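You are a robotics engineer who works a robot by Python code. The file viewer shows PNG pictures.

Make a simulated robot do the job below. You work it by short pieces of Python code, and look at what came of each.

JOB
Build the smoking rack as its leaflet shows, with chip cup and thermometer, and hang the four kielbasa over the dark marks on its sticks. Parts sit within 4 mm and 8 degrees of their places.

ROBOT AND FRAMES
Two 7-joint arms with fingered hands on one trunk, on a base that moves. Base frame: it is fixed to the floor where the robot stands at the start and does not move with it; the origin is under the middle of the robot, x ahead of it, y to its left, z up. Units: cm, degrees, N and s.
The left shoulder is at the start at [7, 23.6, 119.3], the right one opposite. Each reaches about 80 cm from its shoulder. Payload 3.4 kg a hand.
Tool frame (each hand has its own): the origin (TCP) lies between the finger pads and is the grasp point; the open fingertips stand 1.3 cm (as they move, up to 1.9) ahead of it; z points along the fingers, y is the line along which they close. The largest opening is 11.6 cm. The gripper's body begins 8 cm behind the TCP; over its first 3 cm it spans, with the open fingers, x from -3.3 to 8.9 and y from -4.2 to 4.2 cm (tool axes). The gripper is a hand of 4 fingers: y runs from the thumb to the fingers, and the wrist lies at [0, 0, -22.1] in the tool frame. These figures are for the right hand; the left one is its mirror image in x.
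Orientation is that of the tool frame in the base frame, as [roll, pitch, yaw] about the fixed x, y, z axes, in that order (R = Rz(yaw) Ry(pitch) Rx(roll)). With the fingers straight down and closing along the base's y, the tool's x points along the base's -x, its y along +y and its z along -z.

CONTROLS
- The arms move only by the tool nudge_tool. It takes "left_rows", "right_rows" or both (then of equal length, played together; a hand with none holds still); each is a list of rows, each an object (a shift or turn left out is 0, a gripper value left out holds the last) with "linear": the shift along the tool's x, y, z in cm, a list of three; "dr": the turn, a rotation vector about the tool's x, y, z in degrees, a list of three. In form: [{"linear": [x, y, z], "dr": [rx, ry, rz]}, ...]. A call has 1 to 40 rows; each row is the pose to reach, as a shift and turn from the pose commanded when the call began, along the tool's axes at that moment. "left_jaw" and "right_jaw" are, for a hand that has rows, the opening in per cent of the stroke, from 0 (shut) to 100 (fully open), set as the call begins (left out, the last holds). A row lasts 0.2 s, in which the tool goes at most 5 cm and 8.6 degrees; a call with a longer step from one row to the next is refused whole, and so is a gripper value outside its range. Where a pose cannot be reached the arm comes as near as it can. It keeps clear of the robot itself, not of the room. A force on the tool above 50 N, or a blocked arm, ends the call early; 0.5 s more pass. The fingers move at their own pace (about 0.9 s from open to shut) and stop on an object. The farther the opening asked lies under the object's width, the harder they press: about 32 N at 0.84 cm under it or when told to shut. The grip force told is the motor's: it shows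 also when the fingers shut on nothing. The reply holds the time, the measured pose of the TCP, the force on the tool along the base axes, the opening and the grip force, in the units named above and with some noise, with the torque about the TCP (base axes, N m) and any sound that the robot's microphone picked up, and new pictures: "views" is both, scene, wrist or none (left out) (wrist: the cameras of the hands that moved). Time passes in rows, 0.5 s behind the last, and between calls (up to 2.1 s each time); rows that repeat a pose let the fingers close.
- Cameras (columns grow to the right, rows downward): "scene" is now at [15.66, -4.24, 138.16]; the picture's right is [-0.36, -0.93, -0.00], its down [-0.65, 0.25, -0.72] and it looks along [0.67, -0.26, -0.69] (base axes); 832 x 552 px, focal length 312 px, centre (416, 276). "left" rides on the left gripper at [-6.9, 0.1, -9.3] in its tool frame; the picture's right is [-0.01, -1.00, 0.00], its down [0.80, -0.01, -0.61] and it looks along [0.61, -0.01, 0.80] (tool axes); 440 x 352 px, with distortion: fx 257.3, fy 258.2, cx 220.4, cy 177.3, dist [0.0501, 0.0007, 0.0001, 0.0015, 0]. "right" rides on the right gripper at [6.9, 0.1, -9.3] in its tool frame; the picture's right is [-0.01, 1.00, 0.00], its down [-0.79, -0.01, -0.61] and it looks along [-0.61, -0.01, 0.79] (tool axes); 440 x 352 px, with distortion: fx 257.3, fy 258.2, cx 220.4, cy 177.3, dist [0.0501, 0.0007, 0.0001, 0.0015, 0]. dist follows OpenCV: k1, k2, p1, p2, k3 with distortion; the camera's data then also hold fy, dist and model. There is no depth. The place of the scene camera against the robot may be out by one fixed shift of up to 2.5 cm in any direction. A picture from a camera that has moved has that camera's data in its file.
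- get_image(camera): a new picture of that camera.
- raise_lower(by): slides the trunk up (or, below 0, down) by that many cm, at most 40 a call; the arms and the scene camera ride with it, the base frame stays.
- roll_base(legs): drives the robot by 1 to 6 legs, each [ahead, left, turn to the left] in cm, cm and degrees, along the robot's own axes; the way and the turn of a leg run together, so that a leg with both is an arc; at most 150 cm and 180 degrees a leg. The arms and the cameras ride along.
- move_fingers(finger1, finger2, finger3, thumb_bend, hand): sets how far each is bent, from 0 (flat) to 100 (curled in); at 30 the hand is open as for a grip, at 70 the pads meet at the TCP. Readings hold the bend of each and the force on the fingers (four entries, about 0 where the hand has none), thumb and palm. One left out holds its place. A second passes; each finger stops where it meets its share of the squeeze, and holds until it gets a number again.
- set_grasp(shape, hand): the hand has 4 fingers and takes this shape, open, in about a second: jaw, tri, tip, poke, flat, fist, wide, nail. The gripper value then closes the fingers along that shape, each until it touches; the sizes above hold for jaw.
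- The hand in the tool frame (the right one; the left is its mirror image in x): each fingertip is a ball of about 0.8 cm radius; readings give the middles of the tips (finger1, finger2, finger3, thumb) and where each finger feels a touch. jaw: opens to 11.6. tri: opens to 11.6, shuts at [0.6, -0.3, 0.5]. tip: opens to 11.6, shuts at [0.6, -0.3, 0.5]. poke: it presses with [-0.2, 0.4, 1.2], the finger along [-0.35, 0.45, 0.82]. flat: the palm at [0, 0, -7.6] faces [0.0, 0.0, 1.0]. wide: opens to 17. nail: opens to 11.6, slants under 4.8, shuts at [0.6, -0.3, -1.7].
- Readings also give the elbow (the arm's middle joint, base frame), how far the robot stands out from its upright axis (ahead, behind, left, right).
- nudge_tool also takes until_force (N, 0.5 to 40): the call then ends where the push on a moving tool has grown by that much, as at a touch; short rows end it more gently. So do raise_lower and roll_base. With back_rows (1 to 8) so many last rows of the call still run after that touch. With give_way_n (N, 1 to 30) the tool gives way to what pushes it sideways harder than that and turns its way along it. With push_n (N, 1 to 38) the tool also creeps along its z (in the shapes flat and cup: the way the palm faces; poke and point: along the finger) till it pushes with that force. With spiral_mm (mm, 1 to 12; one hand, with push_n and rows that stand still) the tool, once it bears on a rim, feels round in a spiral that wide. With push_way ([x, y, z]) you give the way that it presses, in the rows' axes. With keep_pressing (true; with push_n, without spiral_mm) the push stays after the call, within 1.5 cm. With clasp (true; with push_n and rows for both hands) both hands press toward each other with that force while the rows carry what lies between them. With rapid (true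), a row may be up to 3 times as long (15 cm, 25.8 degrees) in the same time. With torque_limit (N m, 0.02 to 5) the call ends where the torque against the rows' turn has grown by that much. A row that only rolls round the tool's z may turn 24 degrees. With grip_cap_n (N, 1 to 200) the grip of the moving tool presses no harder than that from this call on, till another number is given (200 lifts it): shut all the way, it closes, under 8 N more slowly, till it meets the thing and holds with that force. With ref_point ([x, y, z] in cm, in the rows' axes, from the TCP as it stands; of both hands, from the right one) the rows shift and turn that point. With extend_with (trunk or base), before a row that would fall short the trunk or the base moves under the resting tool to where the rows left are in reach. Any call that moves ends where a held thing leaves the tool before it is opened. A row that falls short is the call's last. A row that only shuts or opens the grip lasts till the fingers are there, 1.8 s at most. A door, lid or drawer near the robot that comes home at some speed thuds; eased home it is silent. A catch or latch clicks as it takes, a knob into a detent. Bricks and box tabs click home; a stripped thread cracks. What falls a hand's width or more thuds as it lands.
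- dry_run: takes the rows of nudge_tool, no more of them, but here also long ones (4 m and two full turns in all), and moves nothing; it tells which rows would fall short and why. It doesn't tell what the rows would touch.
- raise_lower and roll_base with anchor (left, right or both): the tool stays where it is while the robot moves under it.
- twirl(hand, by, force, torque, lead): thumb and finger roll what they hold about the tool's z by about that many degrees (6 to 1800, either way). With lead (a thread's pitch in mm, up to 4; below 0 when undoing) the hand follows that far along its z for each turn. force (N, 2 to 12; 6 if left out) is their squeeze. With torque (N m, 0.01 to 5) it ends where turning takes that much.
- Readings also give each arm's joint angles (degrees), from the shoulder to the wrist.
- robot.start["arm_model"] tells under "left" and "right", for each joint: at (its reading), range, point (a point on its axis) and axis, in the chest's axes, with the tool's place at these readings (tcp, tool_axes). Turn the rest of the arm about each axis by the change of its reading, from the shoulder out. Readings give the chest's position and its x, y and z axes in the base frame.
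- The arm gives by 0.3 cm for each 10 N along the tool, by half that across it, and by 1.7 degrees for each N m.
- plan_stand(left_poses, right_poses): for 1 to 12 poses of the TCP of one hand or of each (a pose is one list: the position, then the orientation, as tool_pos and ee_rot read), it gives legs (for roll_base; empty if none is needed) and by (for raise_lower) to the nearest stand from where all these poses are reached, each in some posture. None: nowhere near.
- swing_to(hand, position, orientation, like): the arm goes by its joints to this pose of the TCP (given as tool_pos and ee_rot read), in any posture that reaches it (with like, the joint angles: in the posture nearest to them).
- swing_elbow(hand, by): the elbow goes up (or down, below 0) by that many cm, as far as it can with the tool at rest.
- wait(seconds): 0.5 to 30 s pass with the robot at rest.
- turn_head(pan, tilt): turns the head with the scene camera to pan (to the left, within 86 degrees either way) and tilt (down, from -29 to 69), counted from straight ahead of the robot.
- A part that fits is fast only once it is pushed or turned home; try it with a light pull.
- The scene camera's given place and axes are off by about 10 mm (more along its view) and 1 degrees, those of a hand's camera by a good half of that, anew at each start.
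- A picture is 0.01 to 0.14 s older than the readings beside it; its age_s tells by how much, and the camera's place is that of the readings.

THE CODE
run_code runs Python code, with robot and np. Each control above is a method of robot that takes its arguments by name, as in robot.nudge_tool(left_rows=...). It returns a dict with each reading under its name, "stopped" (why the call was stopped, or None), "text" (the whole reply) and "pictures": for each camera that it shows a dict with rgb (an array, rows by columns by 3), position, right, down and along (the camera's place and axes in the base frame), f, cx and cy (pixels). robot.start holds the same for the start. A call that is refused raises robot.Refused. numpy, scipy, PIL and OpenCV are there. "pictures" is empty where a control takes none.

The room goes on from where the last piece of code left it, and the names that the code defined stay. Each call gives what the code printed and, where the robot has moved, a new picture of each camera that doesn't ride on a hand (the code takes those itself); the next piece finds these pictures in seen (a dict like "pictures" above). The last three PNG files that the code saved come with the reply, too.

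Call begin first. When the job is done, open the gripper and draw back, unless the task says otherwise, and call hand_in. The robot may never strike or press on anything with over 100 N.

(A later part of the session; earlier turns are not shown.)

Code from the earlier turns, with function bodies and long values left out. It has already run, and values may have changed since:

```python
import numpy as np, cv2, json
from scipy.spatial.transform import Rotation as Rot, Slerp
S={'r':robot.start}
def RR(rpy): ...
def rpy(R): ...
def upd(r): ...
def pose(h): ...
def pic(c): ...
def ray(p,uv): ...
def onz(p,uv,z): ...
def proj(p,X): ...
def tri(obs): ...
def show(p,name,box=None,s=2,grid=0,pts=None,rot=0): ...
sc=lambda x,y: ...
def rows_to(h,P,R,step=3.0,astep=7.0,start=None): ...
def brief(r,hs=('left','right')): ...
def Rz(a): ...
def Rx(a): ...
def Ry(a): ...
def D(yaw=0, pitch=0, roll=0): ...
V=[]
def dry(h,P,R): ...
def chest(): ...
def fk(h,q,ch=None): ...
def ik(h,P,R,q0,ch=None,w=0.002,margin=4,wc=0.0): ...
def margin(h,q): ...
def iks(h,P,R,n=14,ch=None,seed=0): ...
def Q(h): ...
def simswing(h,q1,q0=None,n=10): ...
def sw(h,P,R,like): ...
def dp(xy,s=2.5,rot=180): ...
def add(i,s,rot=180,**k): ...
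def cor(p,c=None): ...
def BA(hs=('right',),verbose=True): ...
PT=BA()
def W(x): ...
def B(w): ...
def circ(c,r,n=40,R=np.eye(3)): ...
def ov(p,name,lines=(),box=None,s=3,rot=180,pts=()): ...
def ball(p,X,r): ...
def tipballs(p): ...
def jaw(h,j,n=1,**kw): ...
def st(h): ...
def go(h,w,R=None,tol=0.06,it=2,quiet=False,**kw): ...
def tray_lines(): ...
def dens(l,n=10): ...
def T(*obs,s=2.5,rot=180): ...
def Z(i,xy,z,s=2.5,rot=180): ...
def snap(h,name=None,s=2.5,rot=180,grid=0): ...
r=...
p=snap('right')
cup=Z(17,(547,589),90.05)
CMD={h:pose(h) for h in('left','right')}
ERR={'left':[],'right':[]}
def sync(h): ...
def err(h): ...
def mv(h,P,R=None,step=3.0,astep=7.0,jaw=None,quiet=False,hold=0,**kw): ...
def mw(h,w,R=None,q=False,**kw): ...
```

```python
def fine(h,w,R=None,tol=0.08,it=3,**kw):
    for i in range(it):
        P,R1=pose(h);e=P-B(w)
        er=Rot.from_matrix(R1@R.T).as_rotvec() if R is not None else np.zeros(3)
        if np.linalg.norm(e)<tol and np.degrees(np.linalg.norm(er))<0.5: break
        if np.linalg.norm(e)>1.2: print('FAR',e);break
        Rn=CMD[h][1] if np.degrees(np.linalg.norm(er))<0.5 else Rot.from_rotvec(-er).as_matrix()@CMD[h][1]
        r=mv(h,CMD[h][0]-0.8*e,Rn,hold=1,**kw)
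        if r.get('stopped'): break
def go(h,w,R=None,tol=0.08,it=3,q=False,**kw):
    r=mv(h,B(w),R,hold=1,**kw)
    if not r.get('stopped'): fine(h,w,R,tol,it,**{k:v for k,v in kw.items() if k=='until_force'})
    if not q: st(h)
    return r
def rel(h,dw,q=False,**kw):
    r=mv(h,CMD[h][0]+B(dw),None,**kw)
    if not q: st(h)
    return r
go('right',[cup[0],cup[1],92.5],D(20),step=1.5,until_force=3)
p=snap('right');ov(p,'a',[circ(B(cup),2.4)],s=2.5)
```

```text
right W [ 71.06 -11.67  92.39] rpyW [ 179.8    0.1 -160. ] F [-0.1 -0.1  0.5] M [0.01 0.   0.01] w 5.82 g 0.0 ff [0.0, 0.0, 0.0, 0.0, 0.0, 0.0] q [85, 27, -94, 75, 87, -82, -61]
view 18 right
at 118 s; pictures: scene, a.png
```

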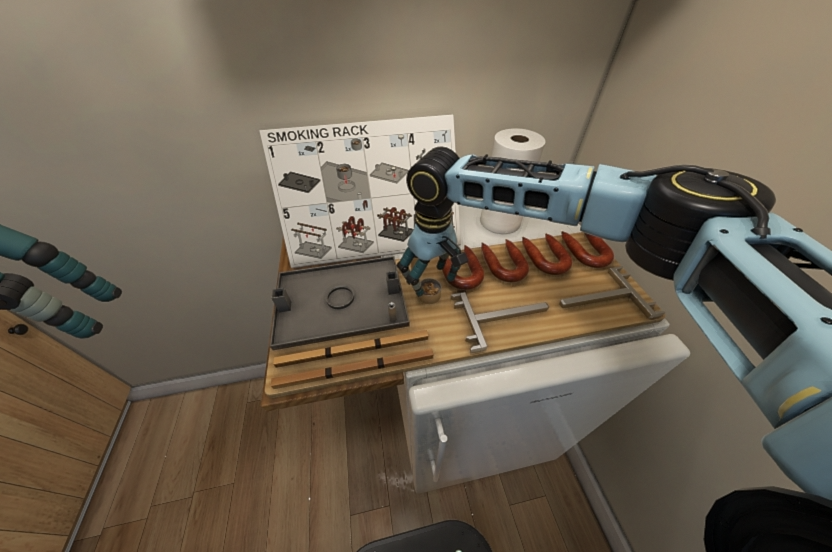

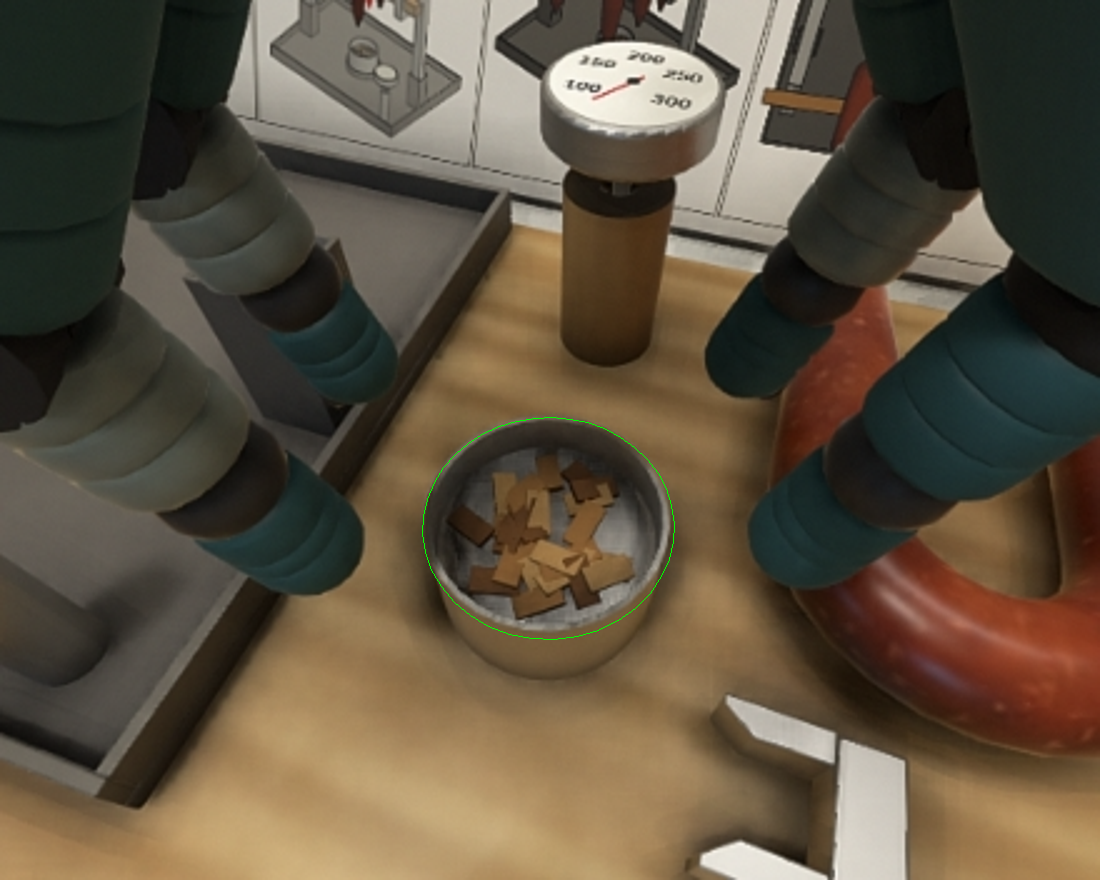

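```python
jaw('right',45,2)
r=go('right',[cup[0]+.05,cup[1],89.55],D(20),step=1,until_force=3,it=1)
p=snap('right');ov(p,'a',[circ(B(cup),2.4)],s=2.5)
if not r['stopped']:
    r=jaw('right',0,1,grip_cap_n=10);upd(robot.wait(seconds=1));st('right');print(S['r']['right_fingertips'],S['r'].get('right_touch'))
    p=snap('right');ov(p,'b',[circ(B(cup),2.4)],s=2.5)
```

```text
right W [ 70.98 -11.51  89.38] rpyW [ 179.8    0.  -160. ] F [-0.5 -0.6 -0.4] M [0.02 0.01 0.01] w 5.19 g 0.0 ff [0.0, 0.1, 0.0, 0.0, 0.1, 0.0] q [82, 26, -95, 74, 85, -80, -61]
view 19 right
right W [ 70.95 -11.55  89.42] rpyW [ 179.8    0.1 -160. ] F [-0.3  0.2  0.3] M [0. 0. 0.] w 2.97 g 7.1 ff [5.8, 7.1, 6.7, 0.0, 5.1, 0.0] q [82, 26, -95, 74, 85, -80, -61]
[[1.88, 2.12, 0.33], [-1.98, 2.39, 0.51], [-1.87, -2.33, 0.42], [1.95, -2.09, 0.35]] [[1.41, 1.71, 0.5], [-1.63, 1.92, 0.58], [-1.57, -1.86, 0.5], [1.58, -1.61, 0.49]]
view 20 right
at 125 s; pictures: scene, a.png, b.png
```

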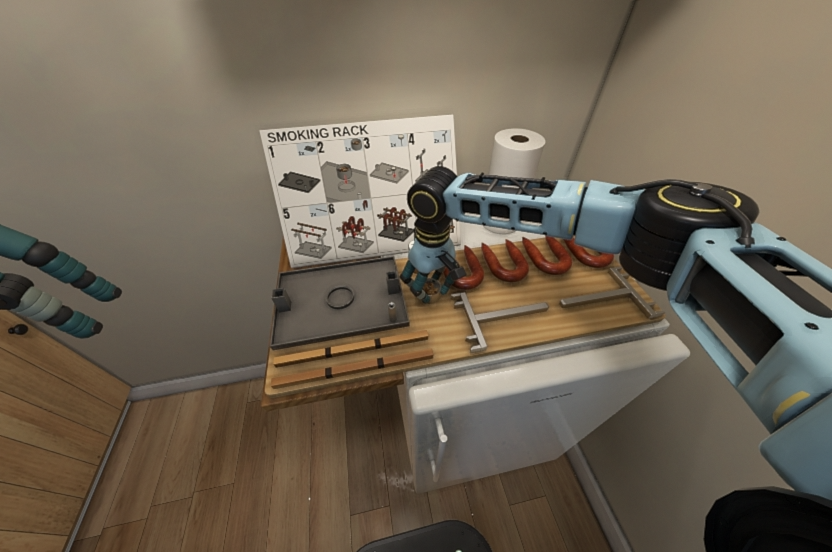

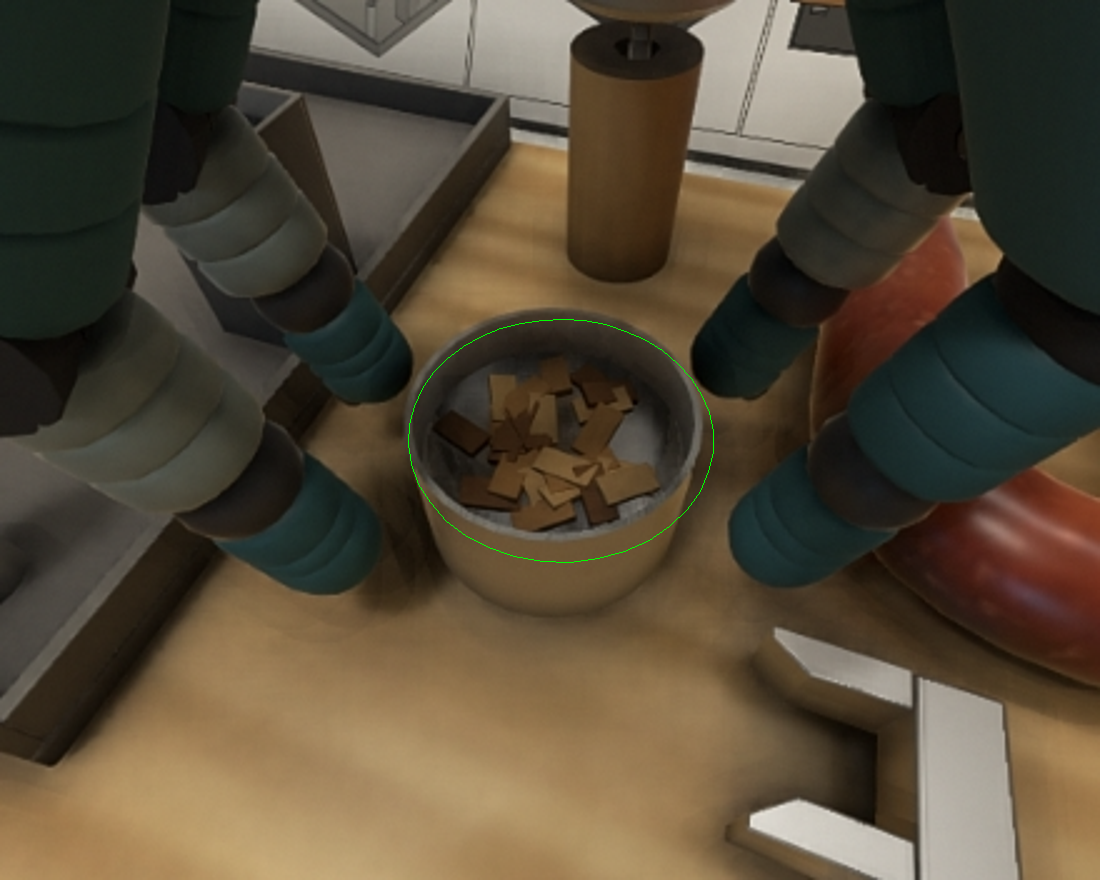

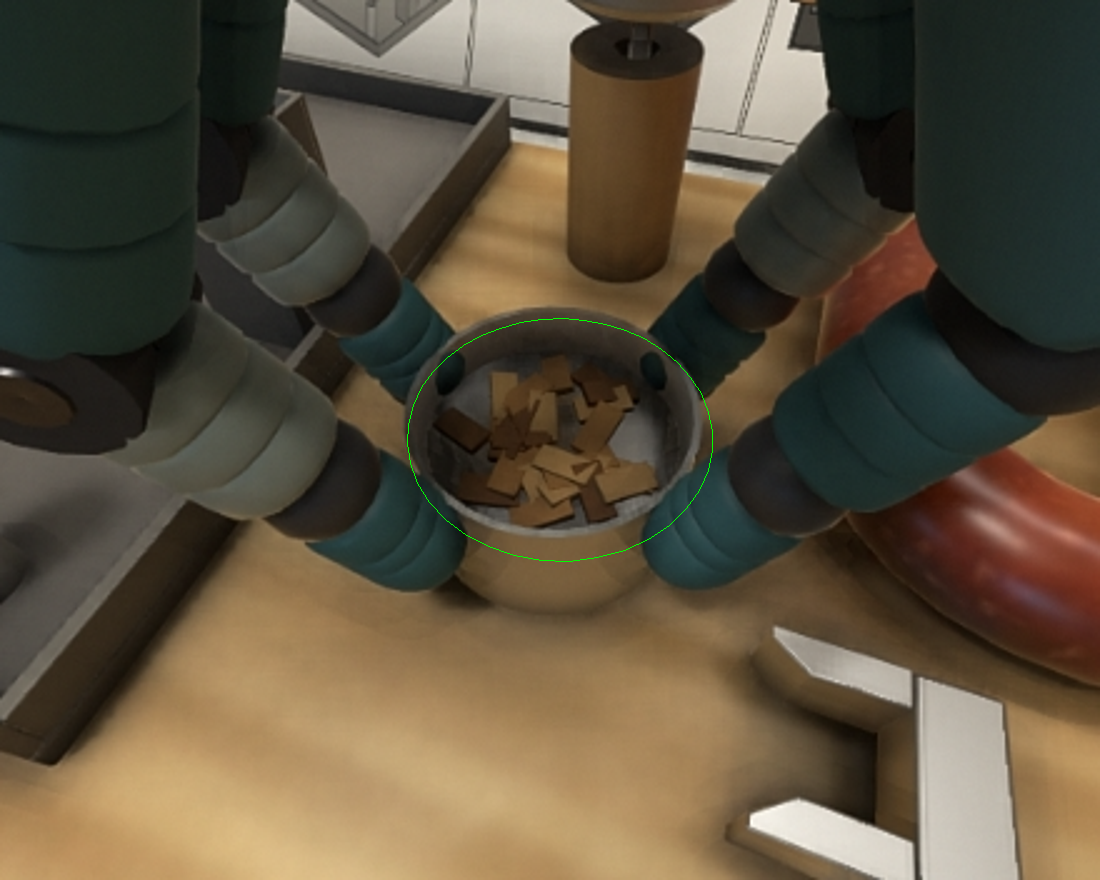

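```python
def snap(h,name=None,s=2.5,rot=180,grid=0,q=False):
    upd(robot.wait(seconds=0.5))
    p=robot.get_image(camera=h)['pictures'][h];p['h']=h
    if h!='scene': p['tp'],p['tR']=pose(h);p['tips']=S['r'][h+'_fingertips'];p['cmd']=CMD[h]
    V.append(p)
    if name: show(p,name,s=s,rot=rot,grid=grid)
    if not q: print('view',len(V)-1,h)
    return p
rel('right',[0,0,3],step=1)
rel('right',[0,0,5],step=2)
ring=W(PT['ring'])
mw('right',[ring[0]-2,ring[1],98],D(0),step=2.5)
i0=len(V)
for d in [[0,0,0],[0,1,0],[0,-1,0],[1,0,0],[-1,0,0],[0,0,1],[0,0,-1],[0,2,0],[0,-2,0],[-2,0,0],[2,0,0]]:
    rel('right',d,q=True);snap('right',q=True)
def g(p): return cv2.cvtColor(p['rgb'],cv2.COLOR_RGB2GRAY).astype(np.float32)
ref=V[i0];show(ref,'a',s=2.5,rot=180)
for k in (2,4,6,8,10):
    p=V[i0+k];a=g(ref)[270:345,150:290];b=g(p)[270:345,150:290]
    sh,_=cv2.phaseCorrelate(a,b,cv2.createHanningWindow(a.shape[::-1],cv2.CV_32F))
    X=ref['position']+0;o,d=ray(cor(ref),(220,307));X=o+d*25
    print(k,'pixel shift',np.round(sh,2),'pred from readings',(proj(cor(p),X)-proj(cor(ref),X))[0],'dW',W(p['tp']-ref['tp']))
```

```text
right W [ 71.05 -11.71  92.4 ] rpyW [ 179.9    0.1 -160. ] F [-0.4 -0.5 -0.8] M [-0.03 -0.03  0.  ] w 2.97 g 7.1 ff [5.7, 7.2, 6.8, 0.1, 5.0, 0.0] q [84, 27, -93, 76, 86, -83, -60]
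right W [ 70.87 -11.67  97.64] rpyW [ 179.8    0.1 -160. ] F [ 0.9 -0.1 -0.5] M [-0.    0.01  0.02] w 2.97 g 7.5 ff [5.5, 7.1, 6.6, 0.0, 5.0, 0.1] q [88, 28, -90, 78, 89, -89, -60]
right W [71.84  7.06 98.12] rpyW [-179.9   -0.1 -179.9] F [ 0.9  0.1 -1. ] M [-0.    0.01  0.  ] w 2.97 g 7.1 ff [5.7, 8.5, 7.9, 0.0, 6.2, 0.1] q [88, -14, -87, 33, 86, -90, -42]
2 pixel shift [ 0.22 -0.62] pred from readings [ 0.61 -1.19] dW [-0.11 -0.01  0.29]
4 pixel shift [-0.28  0.78] pred from readings [-1.45  1.09] dW [-0.13  0.11  0.01]
6 pixel shift [-0.07  1.22] pred from readings [-0.38  3.45] dW [-0.08  0.12  0.1 ]
8 pixel shift [1.11 2.63] pred from readings [2.85 3.66] dW [-0.22 -0.01 -0.11]
10 pixel shift [-1.73  0.54] pred from readings [-2.33  1.74] dW [-0.19  0.25  0.03]
at 146 s; pictures: scene, a.png
```

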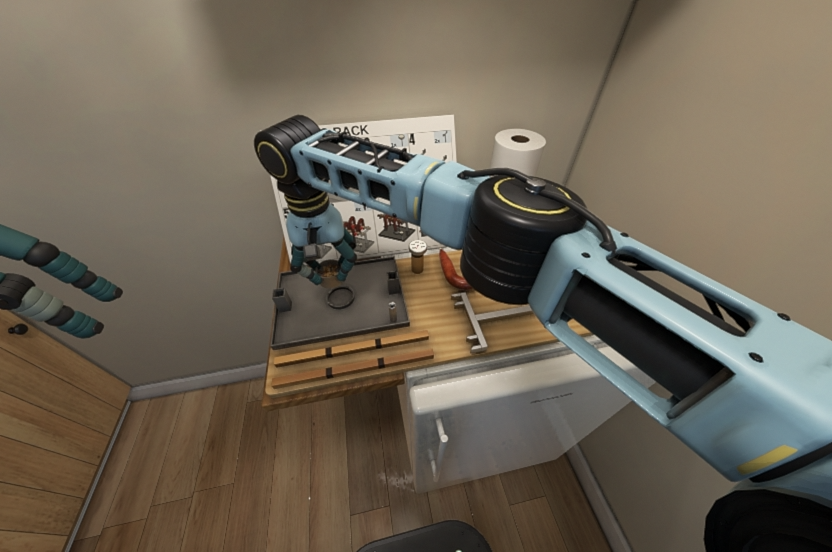

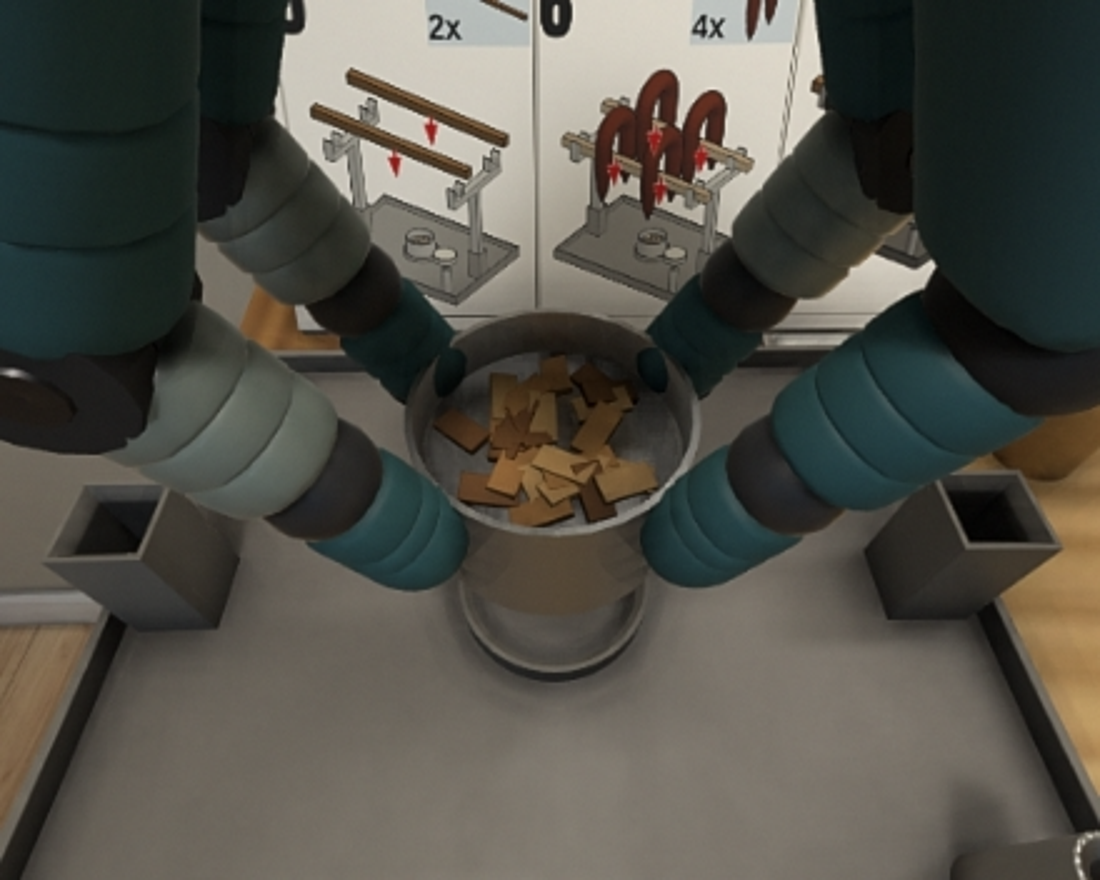

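```python
def roll(legs,**kw):
    r=upd(robot.roll_base(legs=legs,**kw));sync('left');sync('right');print(r['robot x, y, heading'],r['stands out'],r.get('stopped'),'chest',r['chest position']);return r
def lift(by,**kw):
    r=upd(robot.raise_lower(by=by,**kw));sync('left');sync('right');print(r.get('stopped'),'chest',r['chest position']);return r
mw('right',[66,2,101],D(0))
roll([[3,4,0]])
st('right');st('left')
mw('right',[70,7.15,96],D(0))
p=snap('right');ov(p,'a',[dens(l) for l in tray_lines()],s=2.5)
```

```text
right W [ 65.87   2.04 100.81] rpyW [-179.9    0.1 -179.9] F [-0.4 -1.3  0.6] M [-0.    0.01 -0.03] w 2.89 g 7.1 ff [7.7, 9.8, 9.6, 0.0, 6.8, 0.0] q [86, 10, -81, 76, 84, -97, -24]
[19.19, 1.41, -7.2] [54.6, 26.3, 55.5, 31.8] None chest [19.75, 1.76, 121.36]
right W [ 68.89   6.13 100.9 ] rpyW [-179.8    0.  -179.9] F [-0.2 -0.3  0.6] M [ 0.   -0.02 -0.01] w 2.89 g 6.9 ff [6.1, 8.2, 8.0, 0.0, 5.4, 0.0] q [86, 9, -81, 76, 84, -97, -24]
left W [ 53.45  33.09 118.2 ] rpyW [ 179.9   -0.1 -179.2] F [0.3 0.3 0.1] M [0.02 0.04 0.  ] w 11.58 g 0.0 ff [0.0, 0.1, 0.0, 0.1, 0.1, 0.1] q [120, 72, -84, 120, -64, 114, -36]
right W [69.9   7.25 95.88] rpyW [-179.8    0.  -179.9] F [-0.  -0.4 -0.3] M [-0.02 -0.01  0.04] w 2.82 g 6.3 ff [6.0, 8.6, 7.8, 0.1, 5.8, 0.0] q [81, 6, -84, 70, 80, -92, -26]
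view 32 right
at 152 s; pictures: scene, a.png
```

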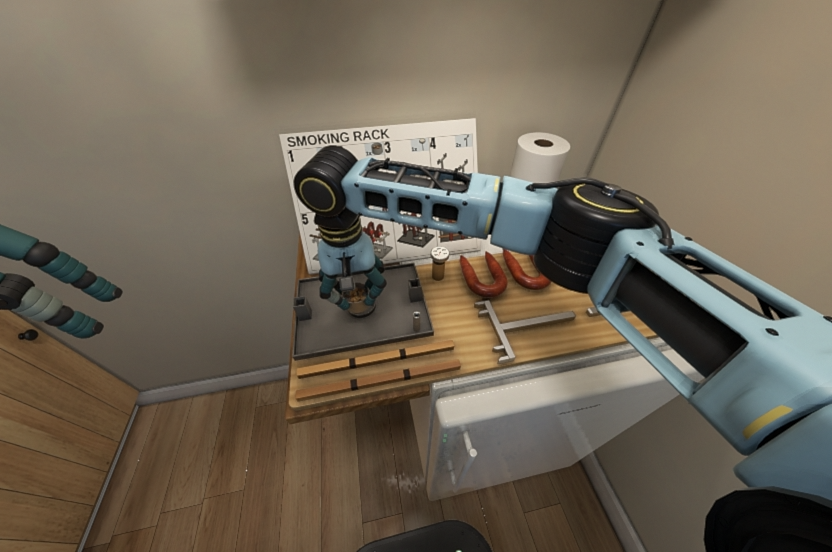

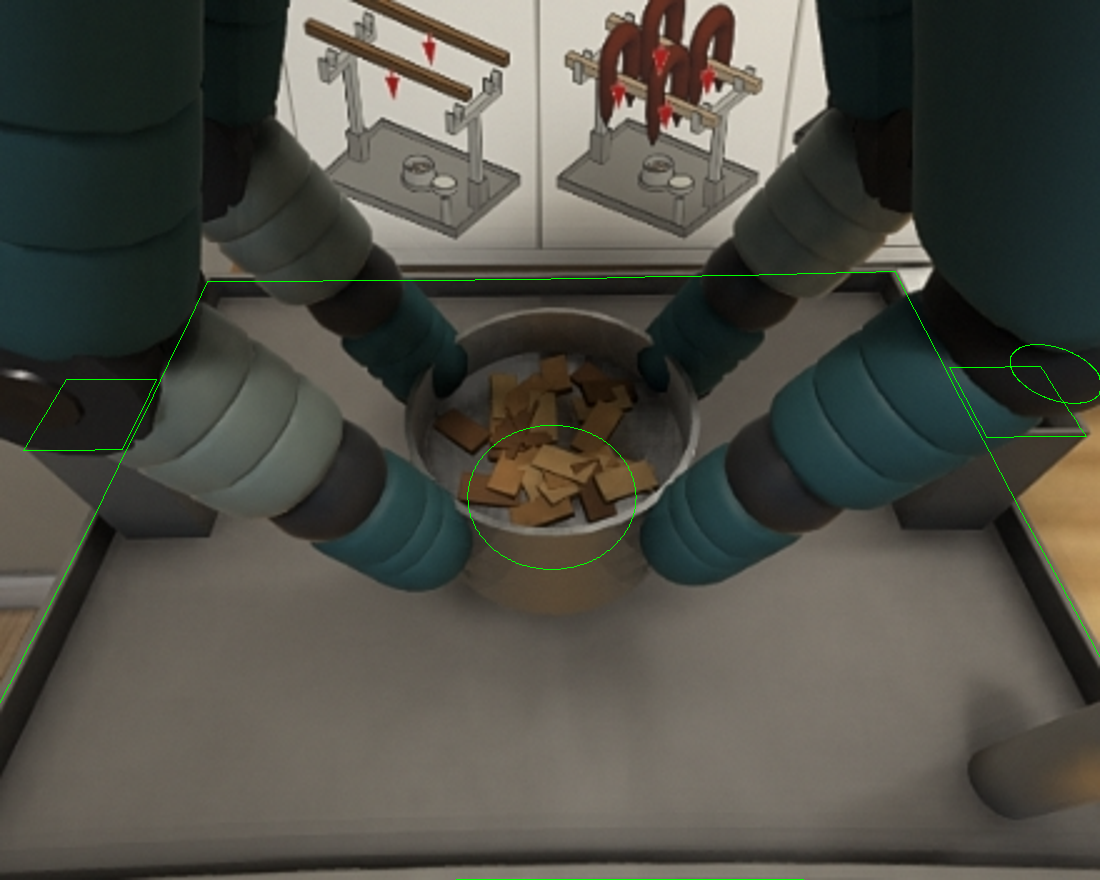

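```python
go('right',[73.55,7.15,94],D(0),it=0)
go('right',[73.55,7.15,91.2],D(0),step=1,until_force=3,it=1)
p=snap('right')
ct=p['tp']+p['tR']@np.array([-0.22,0.04,0])
ov(p,'a',[circ(PT['ring'],2.8),circ(ct+[0,0,.5],2.35),circ(ct-[0,0,2.5],2.35)],box=(130,50,310,250),s=5)
show(p,'b',(130,50,310,250),5,rot=180)
```

```text
right W [73.33  7.29 94.06] rpyW [-179.8    0.  -179.8] F [-0.3  0.5 -0.1] M [0.02 0.   0.02] w 2.85 g 7.2 ff [6.7, 8.7, 8.0, 0.1, 4.9, 0.1] q [81, 0, -84, 55, 79, -89, -35]
right W [73.55  7.11 91.19] rpyW [-179.8    0.  -179.9] F [-0.   0.7 -0.6] M [-0.03 -0.02 -0.02] w 2.82 g 7.1 ff [6.3, 8.3, 7.6, 0.0, 4.7, 0.0] q [78, -1, -85, 52, 77, -87, -37]
view 33 right
at 156 s; pictures: scene, a.png, b.png
```

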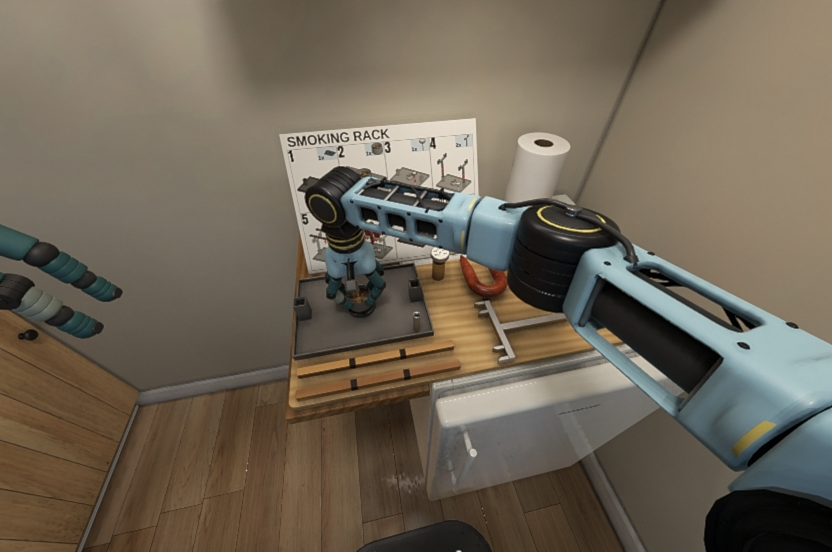

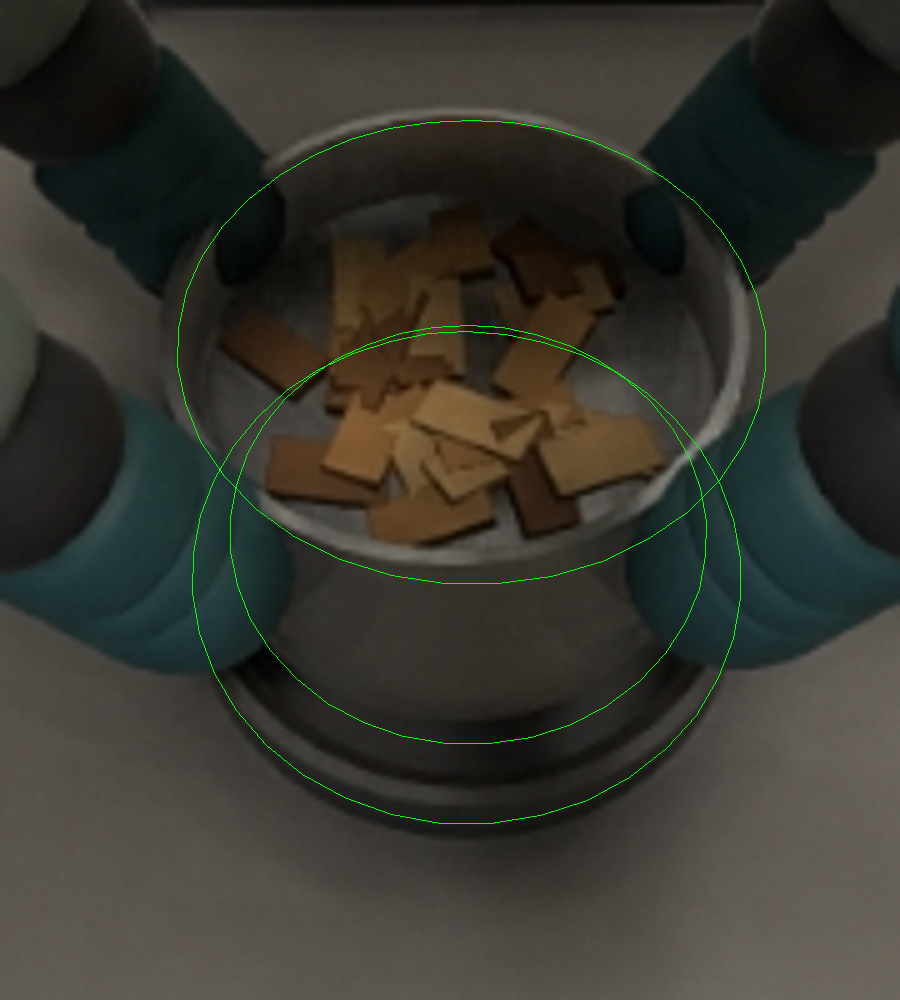

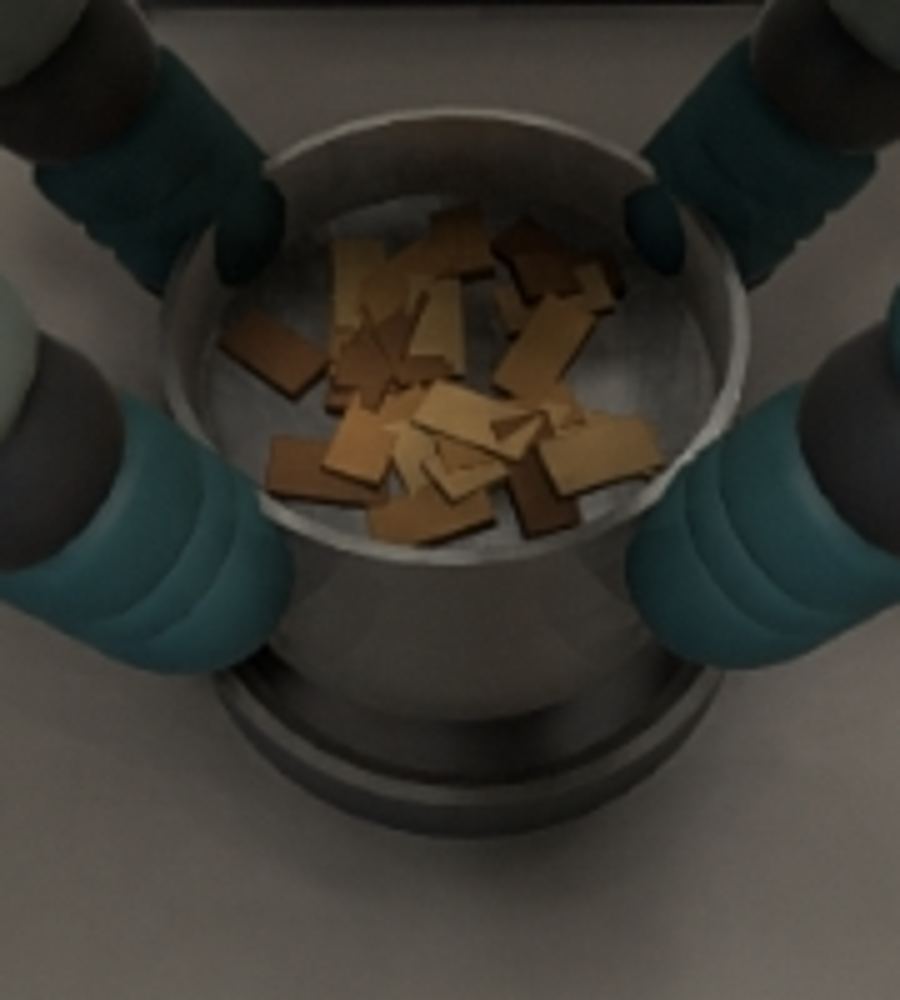

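```python
rel('right',[-0.05,-0.08,0],q=True)
r=rel('right',[0,0,-2.2],step=0.2,until_force=3)
p=snap('right');st('right')
show(p,'b',(130,50,310,250),5,rot=180)
```

```text
RESYNC stopped in row 9 (right hand): the force on the tool changed by as much as was asked; the commanded pose now lies on the row's line, as far along as the tool got [ 0.1   0.18  1.14 -0.2  -0.    0.1 ]
right W [73.6   7.25 90.14] rpyW [-179.8    0.  -179.9] F [-0.   0.2  0.3] M [0.03 0.   0.02] w 2.79 g 8.2 ff [7.2, 9.8, 8.7, 0.1, 6.4, 0.0] q [77, -1, -85, 52, 76, -86, -37]
view 34 right
right W [73.6   7.25 90.16] rpyW [-179.8    0.  -179.9] F [ 0.  -0.7  1. ] M [ 0.03 -0.04 -0.01] w 2.91 g 7.7 ff [6.2, 8.9, 8.1, 0.0, 6.2, 0.0] q [77, -1, -85, 52, 76, -86, -37]
at 159 s; pictures: scene, b.png
```

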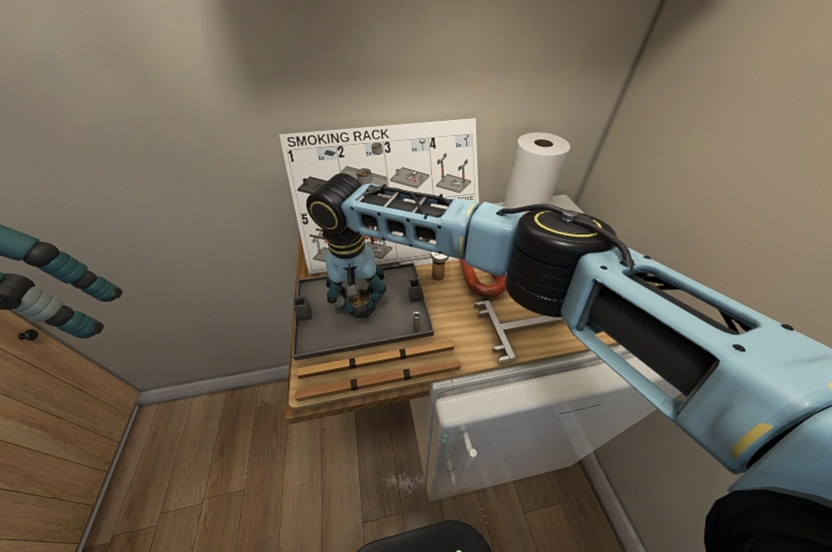

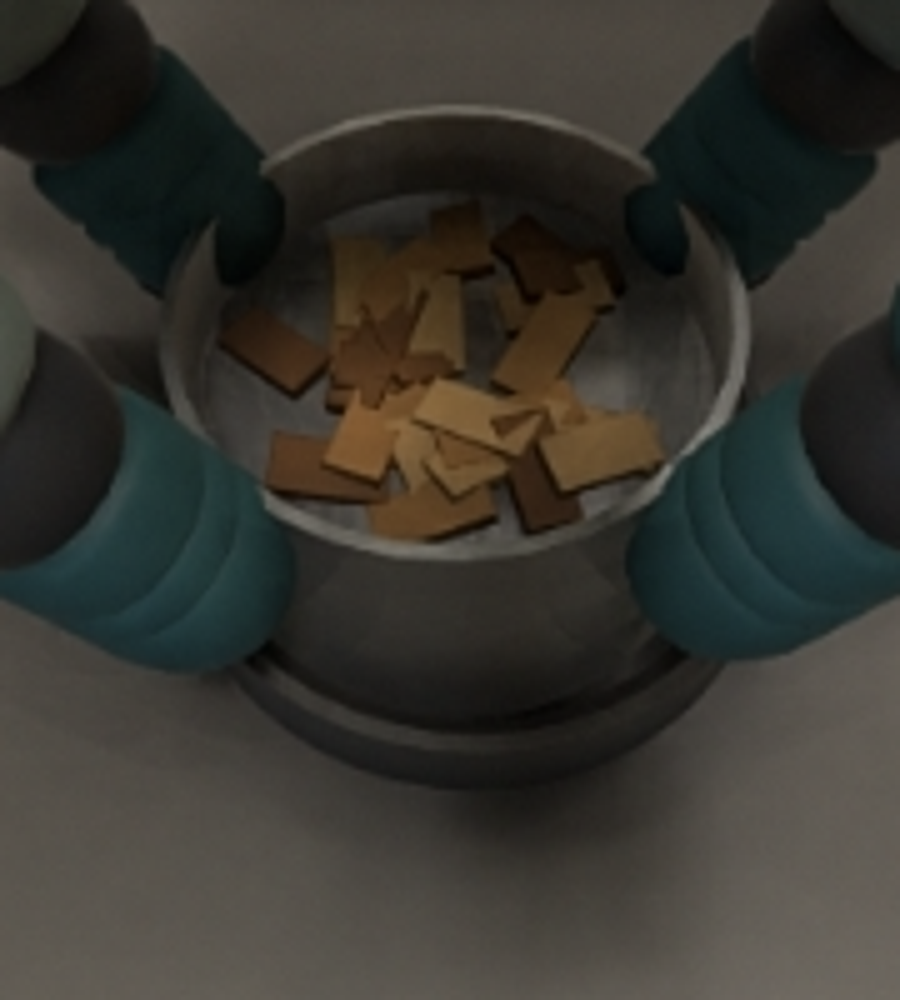

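```python
T((5,(724,508)),(8,(584,448)),(0,(454,493)),(13,(289,573)))
T((13,(326,832)),(8,(677,660)),(5,(828,693)),(17,(238,806)))
rel('right',[0,0,0.5],q=True)
rel('right',[0,-0.2,0])
r=rel('right',[0,0,-1.6],step=0.1,until_force=3)
p=snap('right');st('right')
show(p,'b',(130,50,310,250),5,rot=180)
```

```text
W [72.59 -3.   87.61] [0.12, 0.03, 0.08, 0.07]
W [64.33 -5.93 87.04] [0.04, 0.06, 0.11, 0.07]
right W [73.64  6.92 90.67] rpyW [-179.8    0.  -179.9] F [ 0.4 -0.7  0.8] M [ 0.01 -0.03  0.01] w 2.91 g 7.1 ff [6.4, 8.4, 8.0, 0.1, 5.0, 0.0] q [77, 0, -85, 53, 77, -86, -36]
RESYNC stopped in row 8 (right hand): the force on the tool changed by as much as was asked; the commanded pose now lies on the row's line, as far along as the tool got [-0.09 -0.12  1.28  0.    0.    0.  ]
right W [73.51  6.94 90.32] rpyW [-179.8    0.  -179.9] F [0.6 0.5 0.7] M [-0.01 -0.03  0.01] w 2.89 g 9.0 ff [8.1, 10.6, 10.2, 0.1, 6.4, 0.0] q [77, 0, -85, 53, 76, -86, -37]
view 35 right
right W [73.5   6.93 90.32] rpyW [-179.8    0.  -179.9] F [-0.1 -0.3 -0.3] M [0.03 0.   0.03] w 2.89 g 9.1 ff [8.1, 10.5, 10.3, 0.1, 6.3, 0.1] q [77, 0, -85, 53, 76, -86, -37]
at 164 s; pictures: scene, b.png
```

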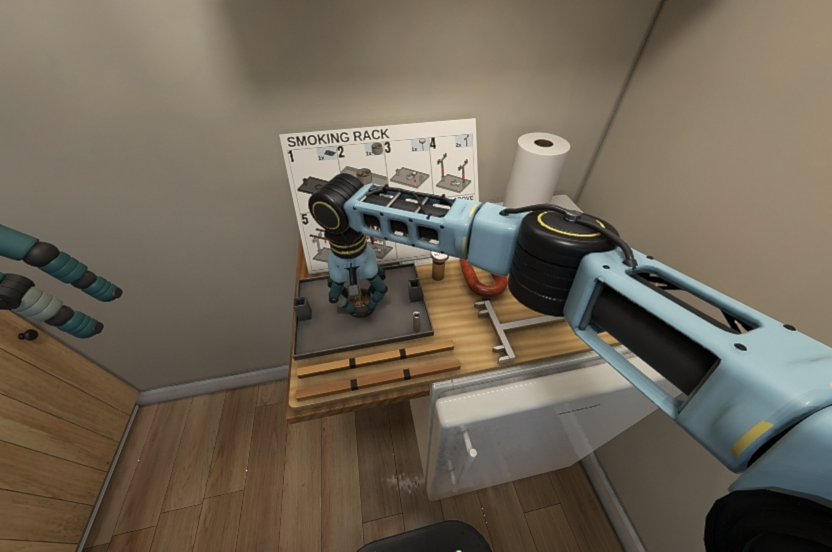

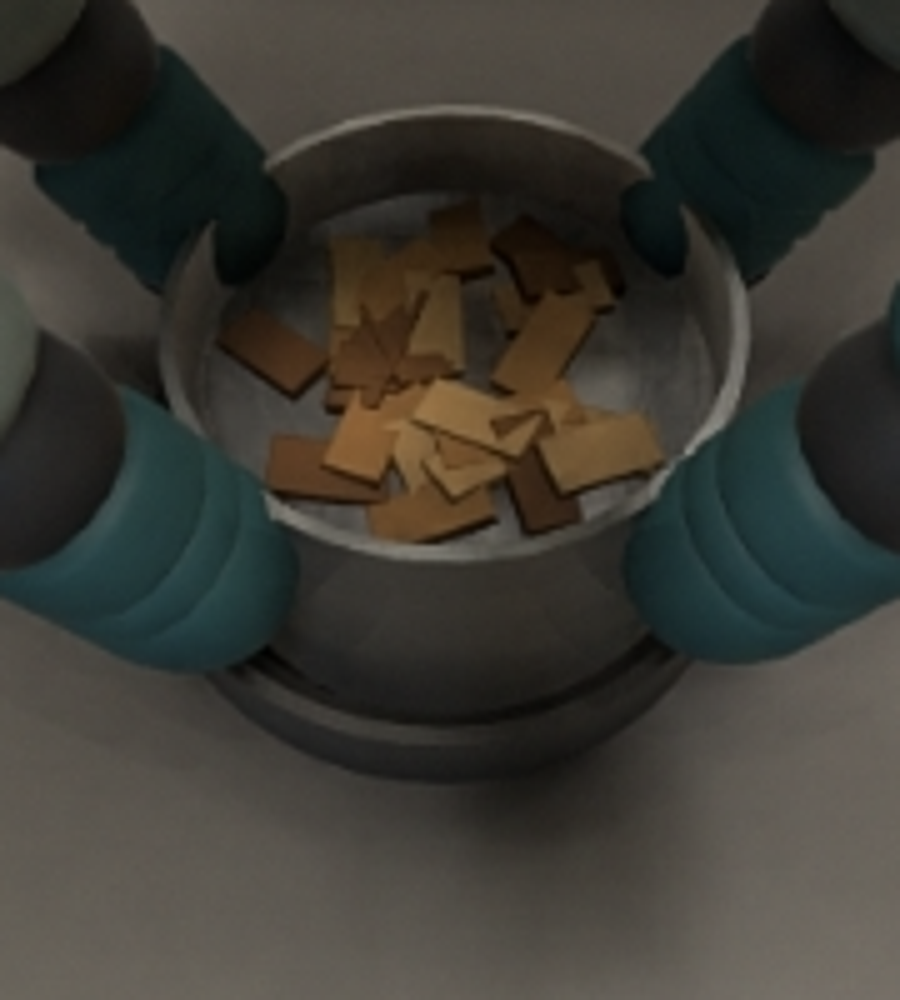

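```python
rel('right',[0,0.1,0.2],q=True)
r=rel('right',[0,0,-1.2],step=0.1,until_force=7)
p=snap('right');st('right')
show(p,'b',(130,50,310,250),5,rot=180)
```

```text
RESYNC stopped in row 9 (right hand): the force on the tool changed by as much as was asked; the commanded pose now lies on the row's line, as far along as the tool got [0.14 0.1  0.84 0.1  0.   0.1 ]
right W [73.65  7.14 90.16] rpyW [-179.9    0.  -179.8] F [-0.2 -0.   2.2] M [ 0.04 -0.02  0.04] w 2.77 g 9.9 ff [9.2, 11.0, 10.3, 0.0, 7.3, 0.0] q [77, -1, -85, 51, 76, -86, -37]
view 36 right
right W [73.64  7.1  90.15] rpyW [-179.9    0.1 -179.8] F [0.1 0.6 1.8] M [ 0.07 -0.03  0.01] w 2.81 g 10.5 ff [7.0, 10.1, 8.6, 0.1, 5.9, 0.0] q [77, -1, -85, 52, 76, -86, -37]
at 167 s; pictures: scene, b.png
```

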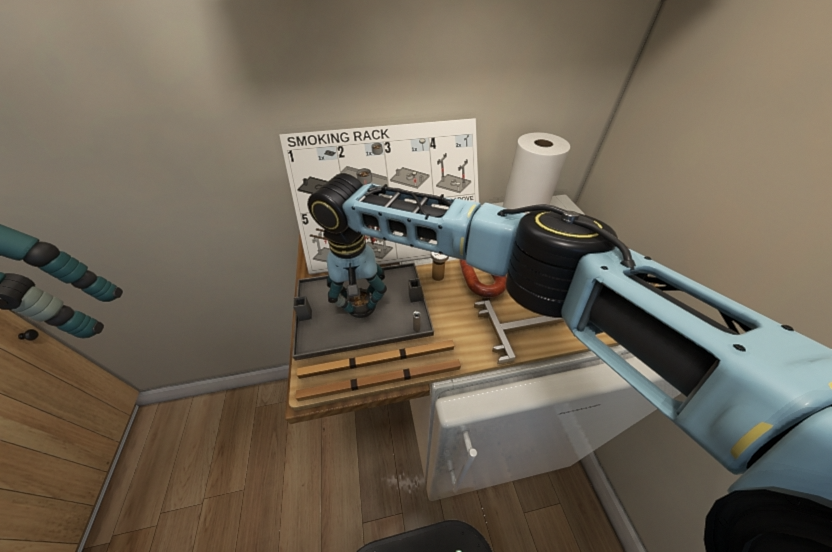

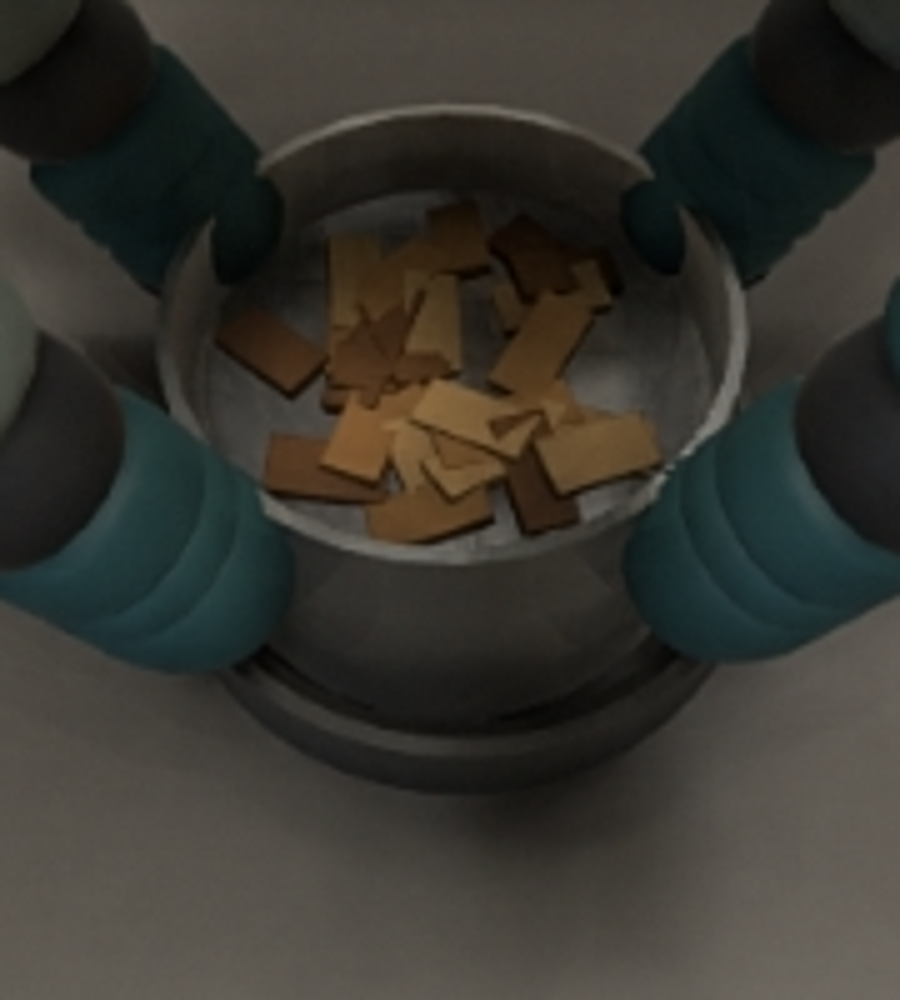

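```python
jaw('right',48,4)
rel('right',[0,0,7],step=1.5)
mw('right',[64,4,98],D(0,20),jaw=100)
p=snap('right');ov(p,'a',[circ(PT['ring']+[0,0,.15],2.85),circ(np.r_[PT['ring'][:2],90.6],2.35)],box=(120,110,300,260),s=6)
mw('right',[73,-3,100],D(60,0))
p=snap('right');ov(p,'b',[circ(PT['ring']+[0,0,.15],2.85),circ(np.r_[PT['ring'][:2],90.6],2.35)],s=2.5)
```

```text
right W [73.53  6.9  97.05] rpyW [-179.8    0.  -179.8] F [ 0.1  0.5 -0.4] M [ 0.03 -0.01  0.  ] w 5.6 g 0.0 ff [0.0, 0.0, 0.0, 0.1, 0.0, 0.1] q [82, 1, -80, 56, 78, -93, -35]
right W [63.93  3.94 97.6 ] rpyW [ 179.7   20.3 -180. ] F [-0.1  0.5  0.2] M [-0.01 -0.01  0.06] w 11.61 g 0.2 ff [0.0, 0.0, 0.0, 0.1, 0.0, 0.1] q [81, 22, -86, 111, 62, -92, -2]
view 37 right
right W [72.72 -3.12 99.72] rpyW [ 179.9    0.2 -120.1] F [0.2 0.5 0.6] M [ 0.02 -0.01  0.02] w 11.61 g 0.1 ff [0.1, 0.0, 0.0, 0.1, 0.0, 0.0] q [86, 22, -83, 77, 85, -94, -95]
view 38 right
at 175 s; pictures: scene, a.png, b.png
```

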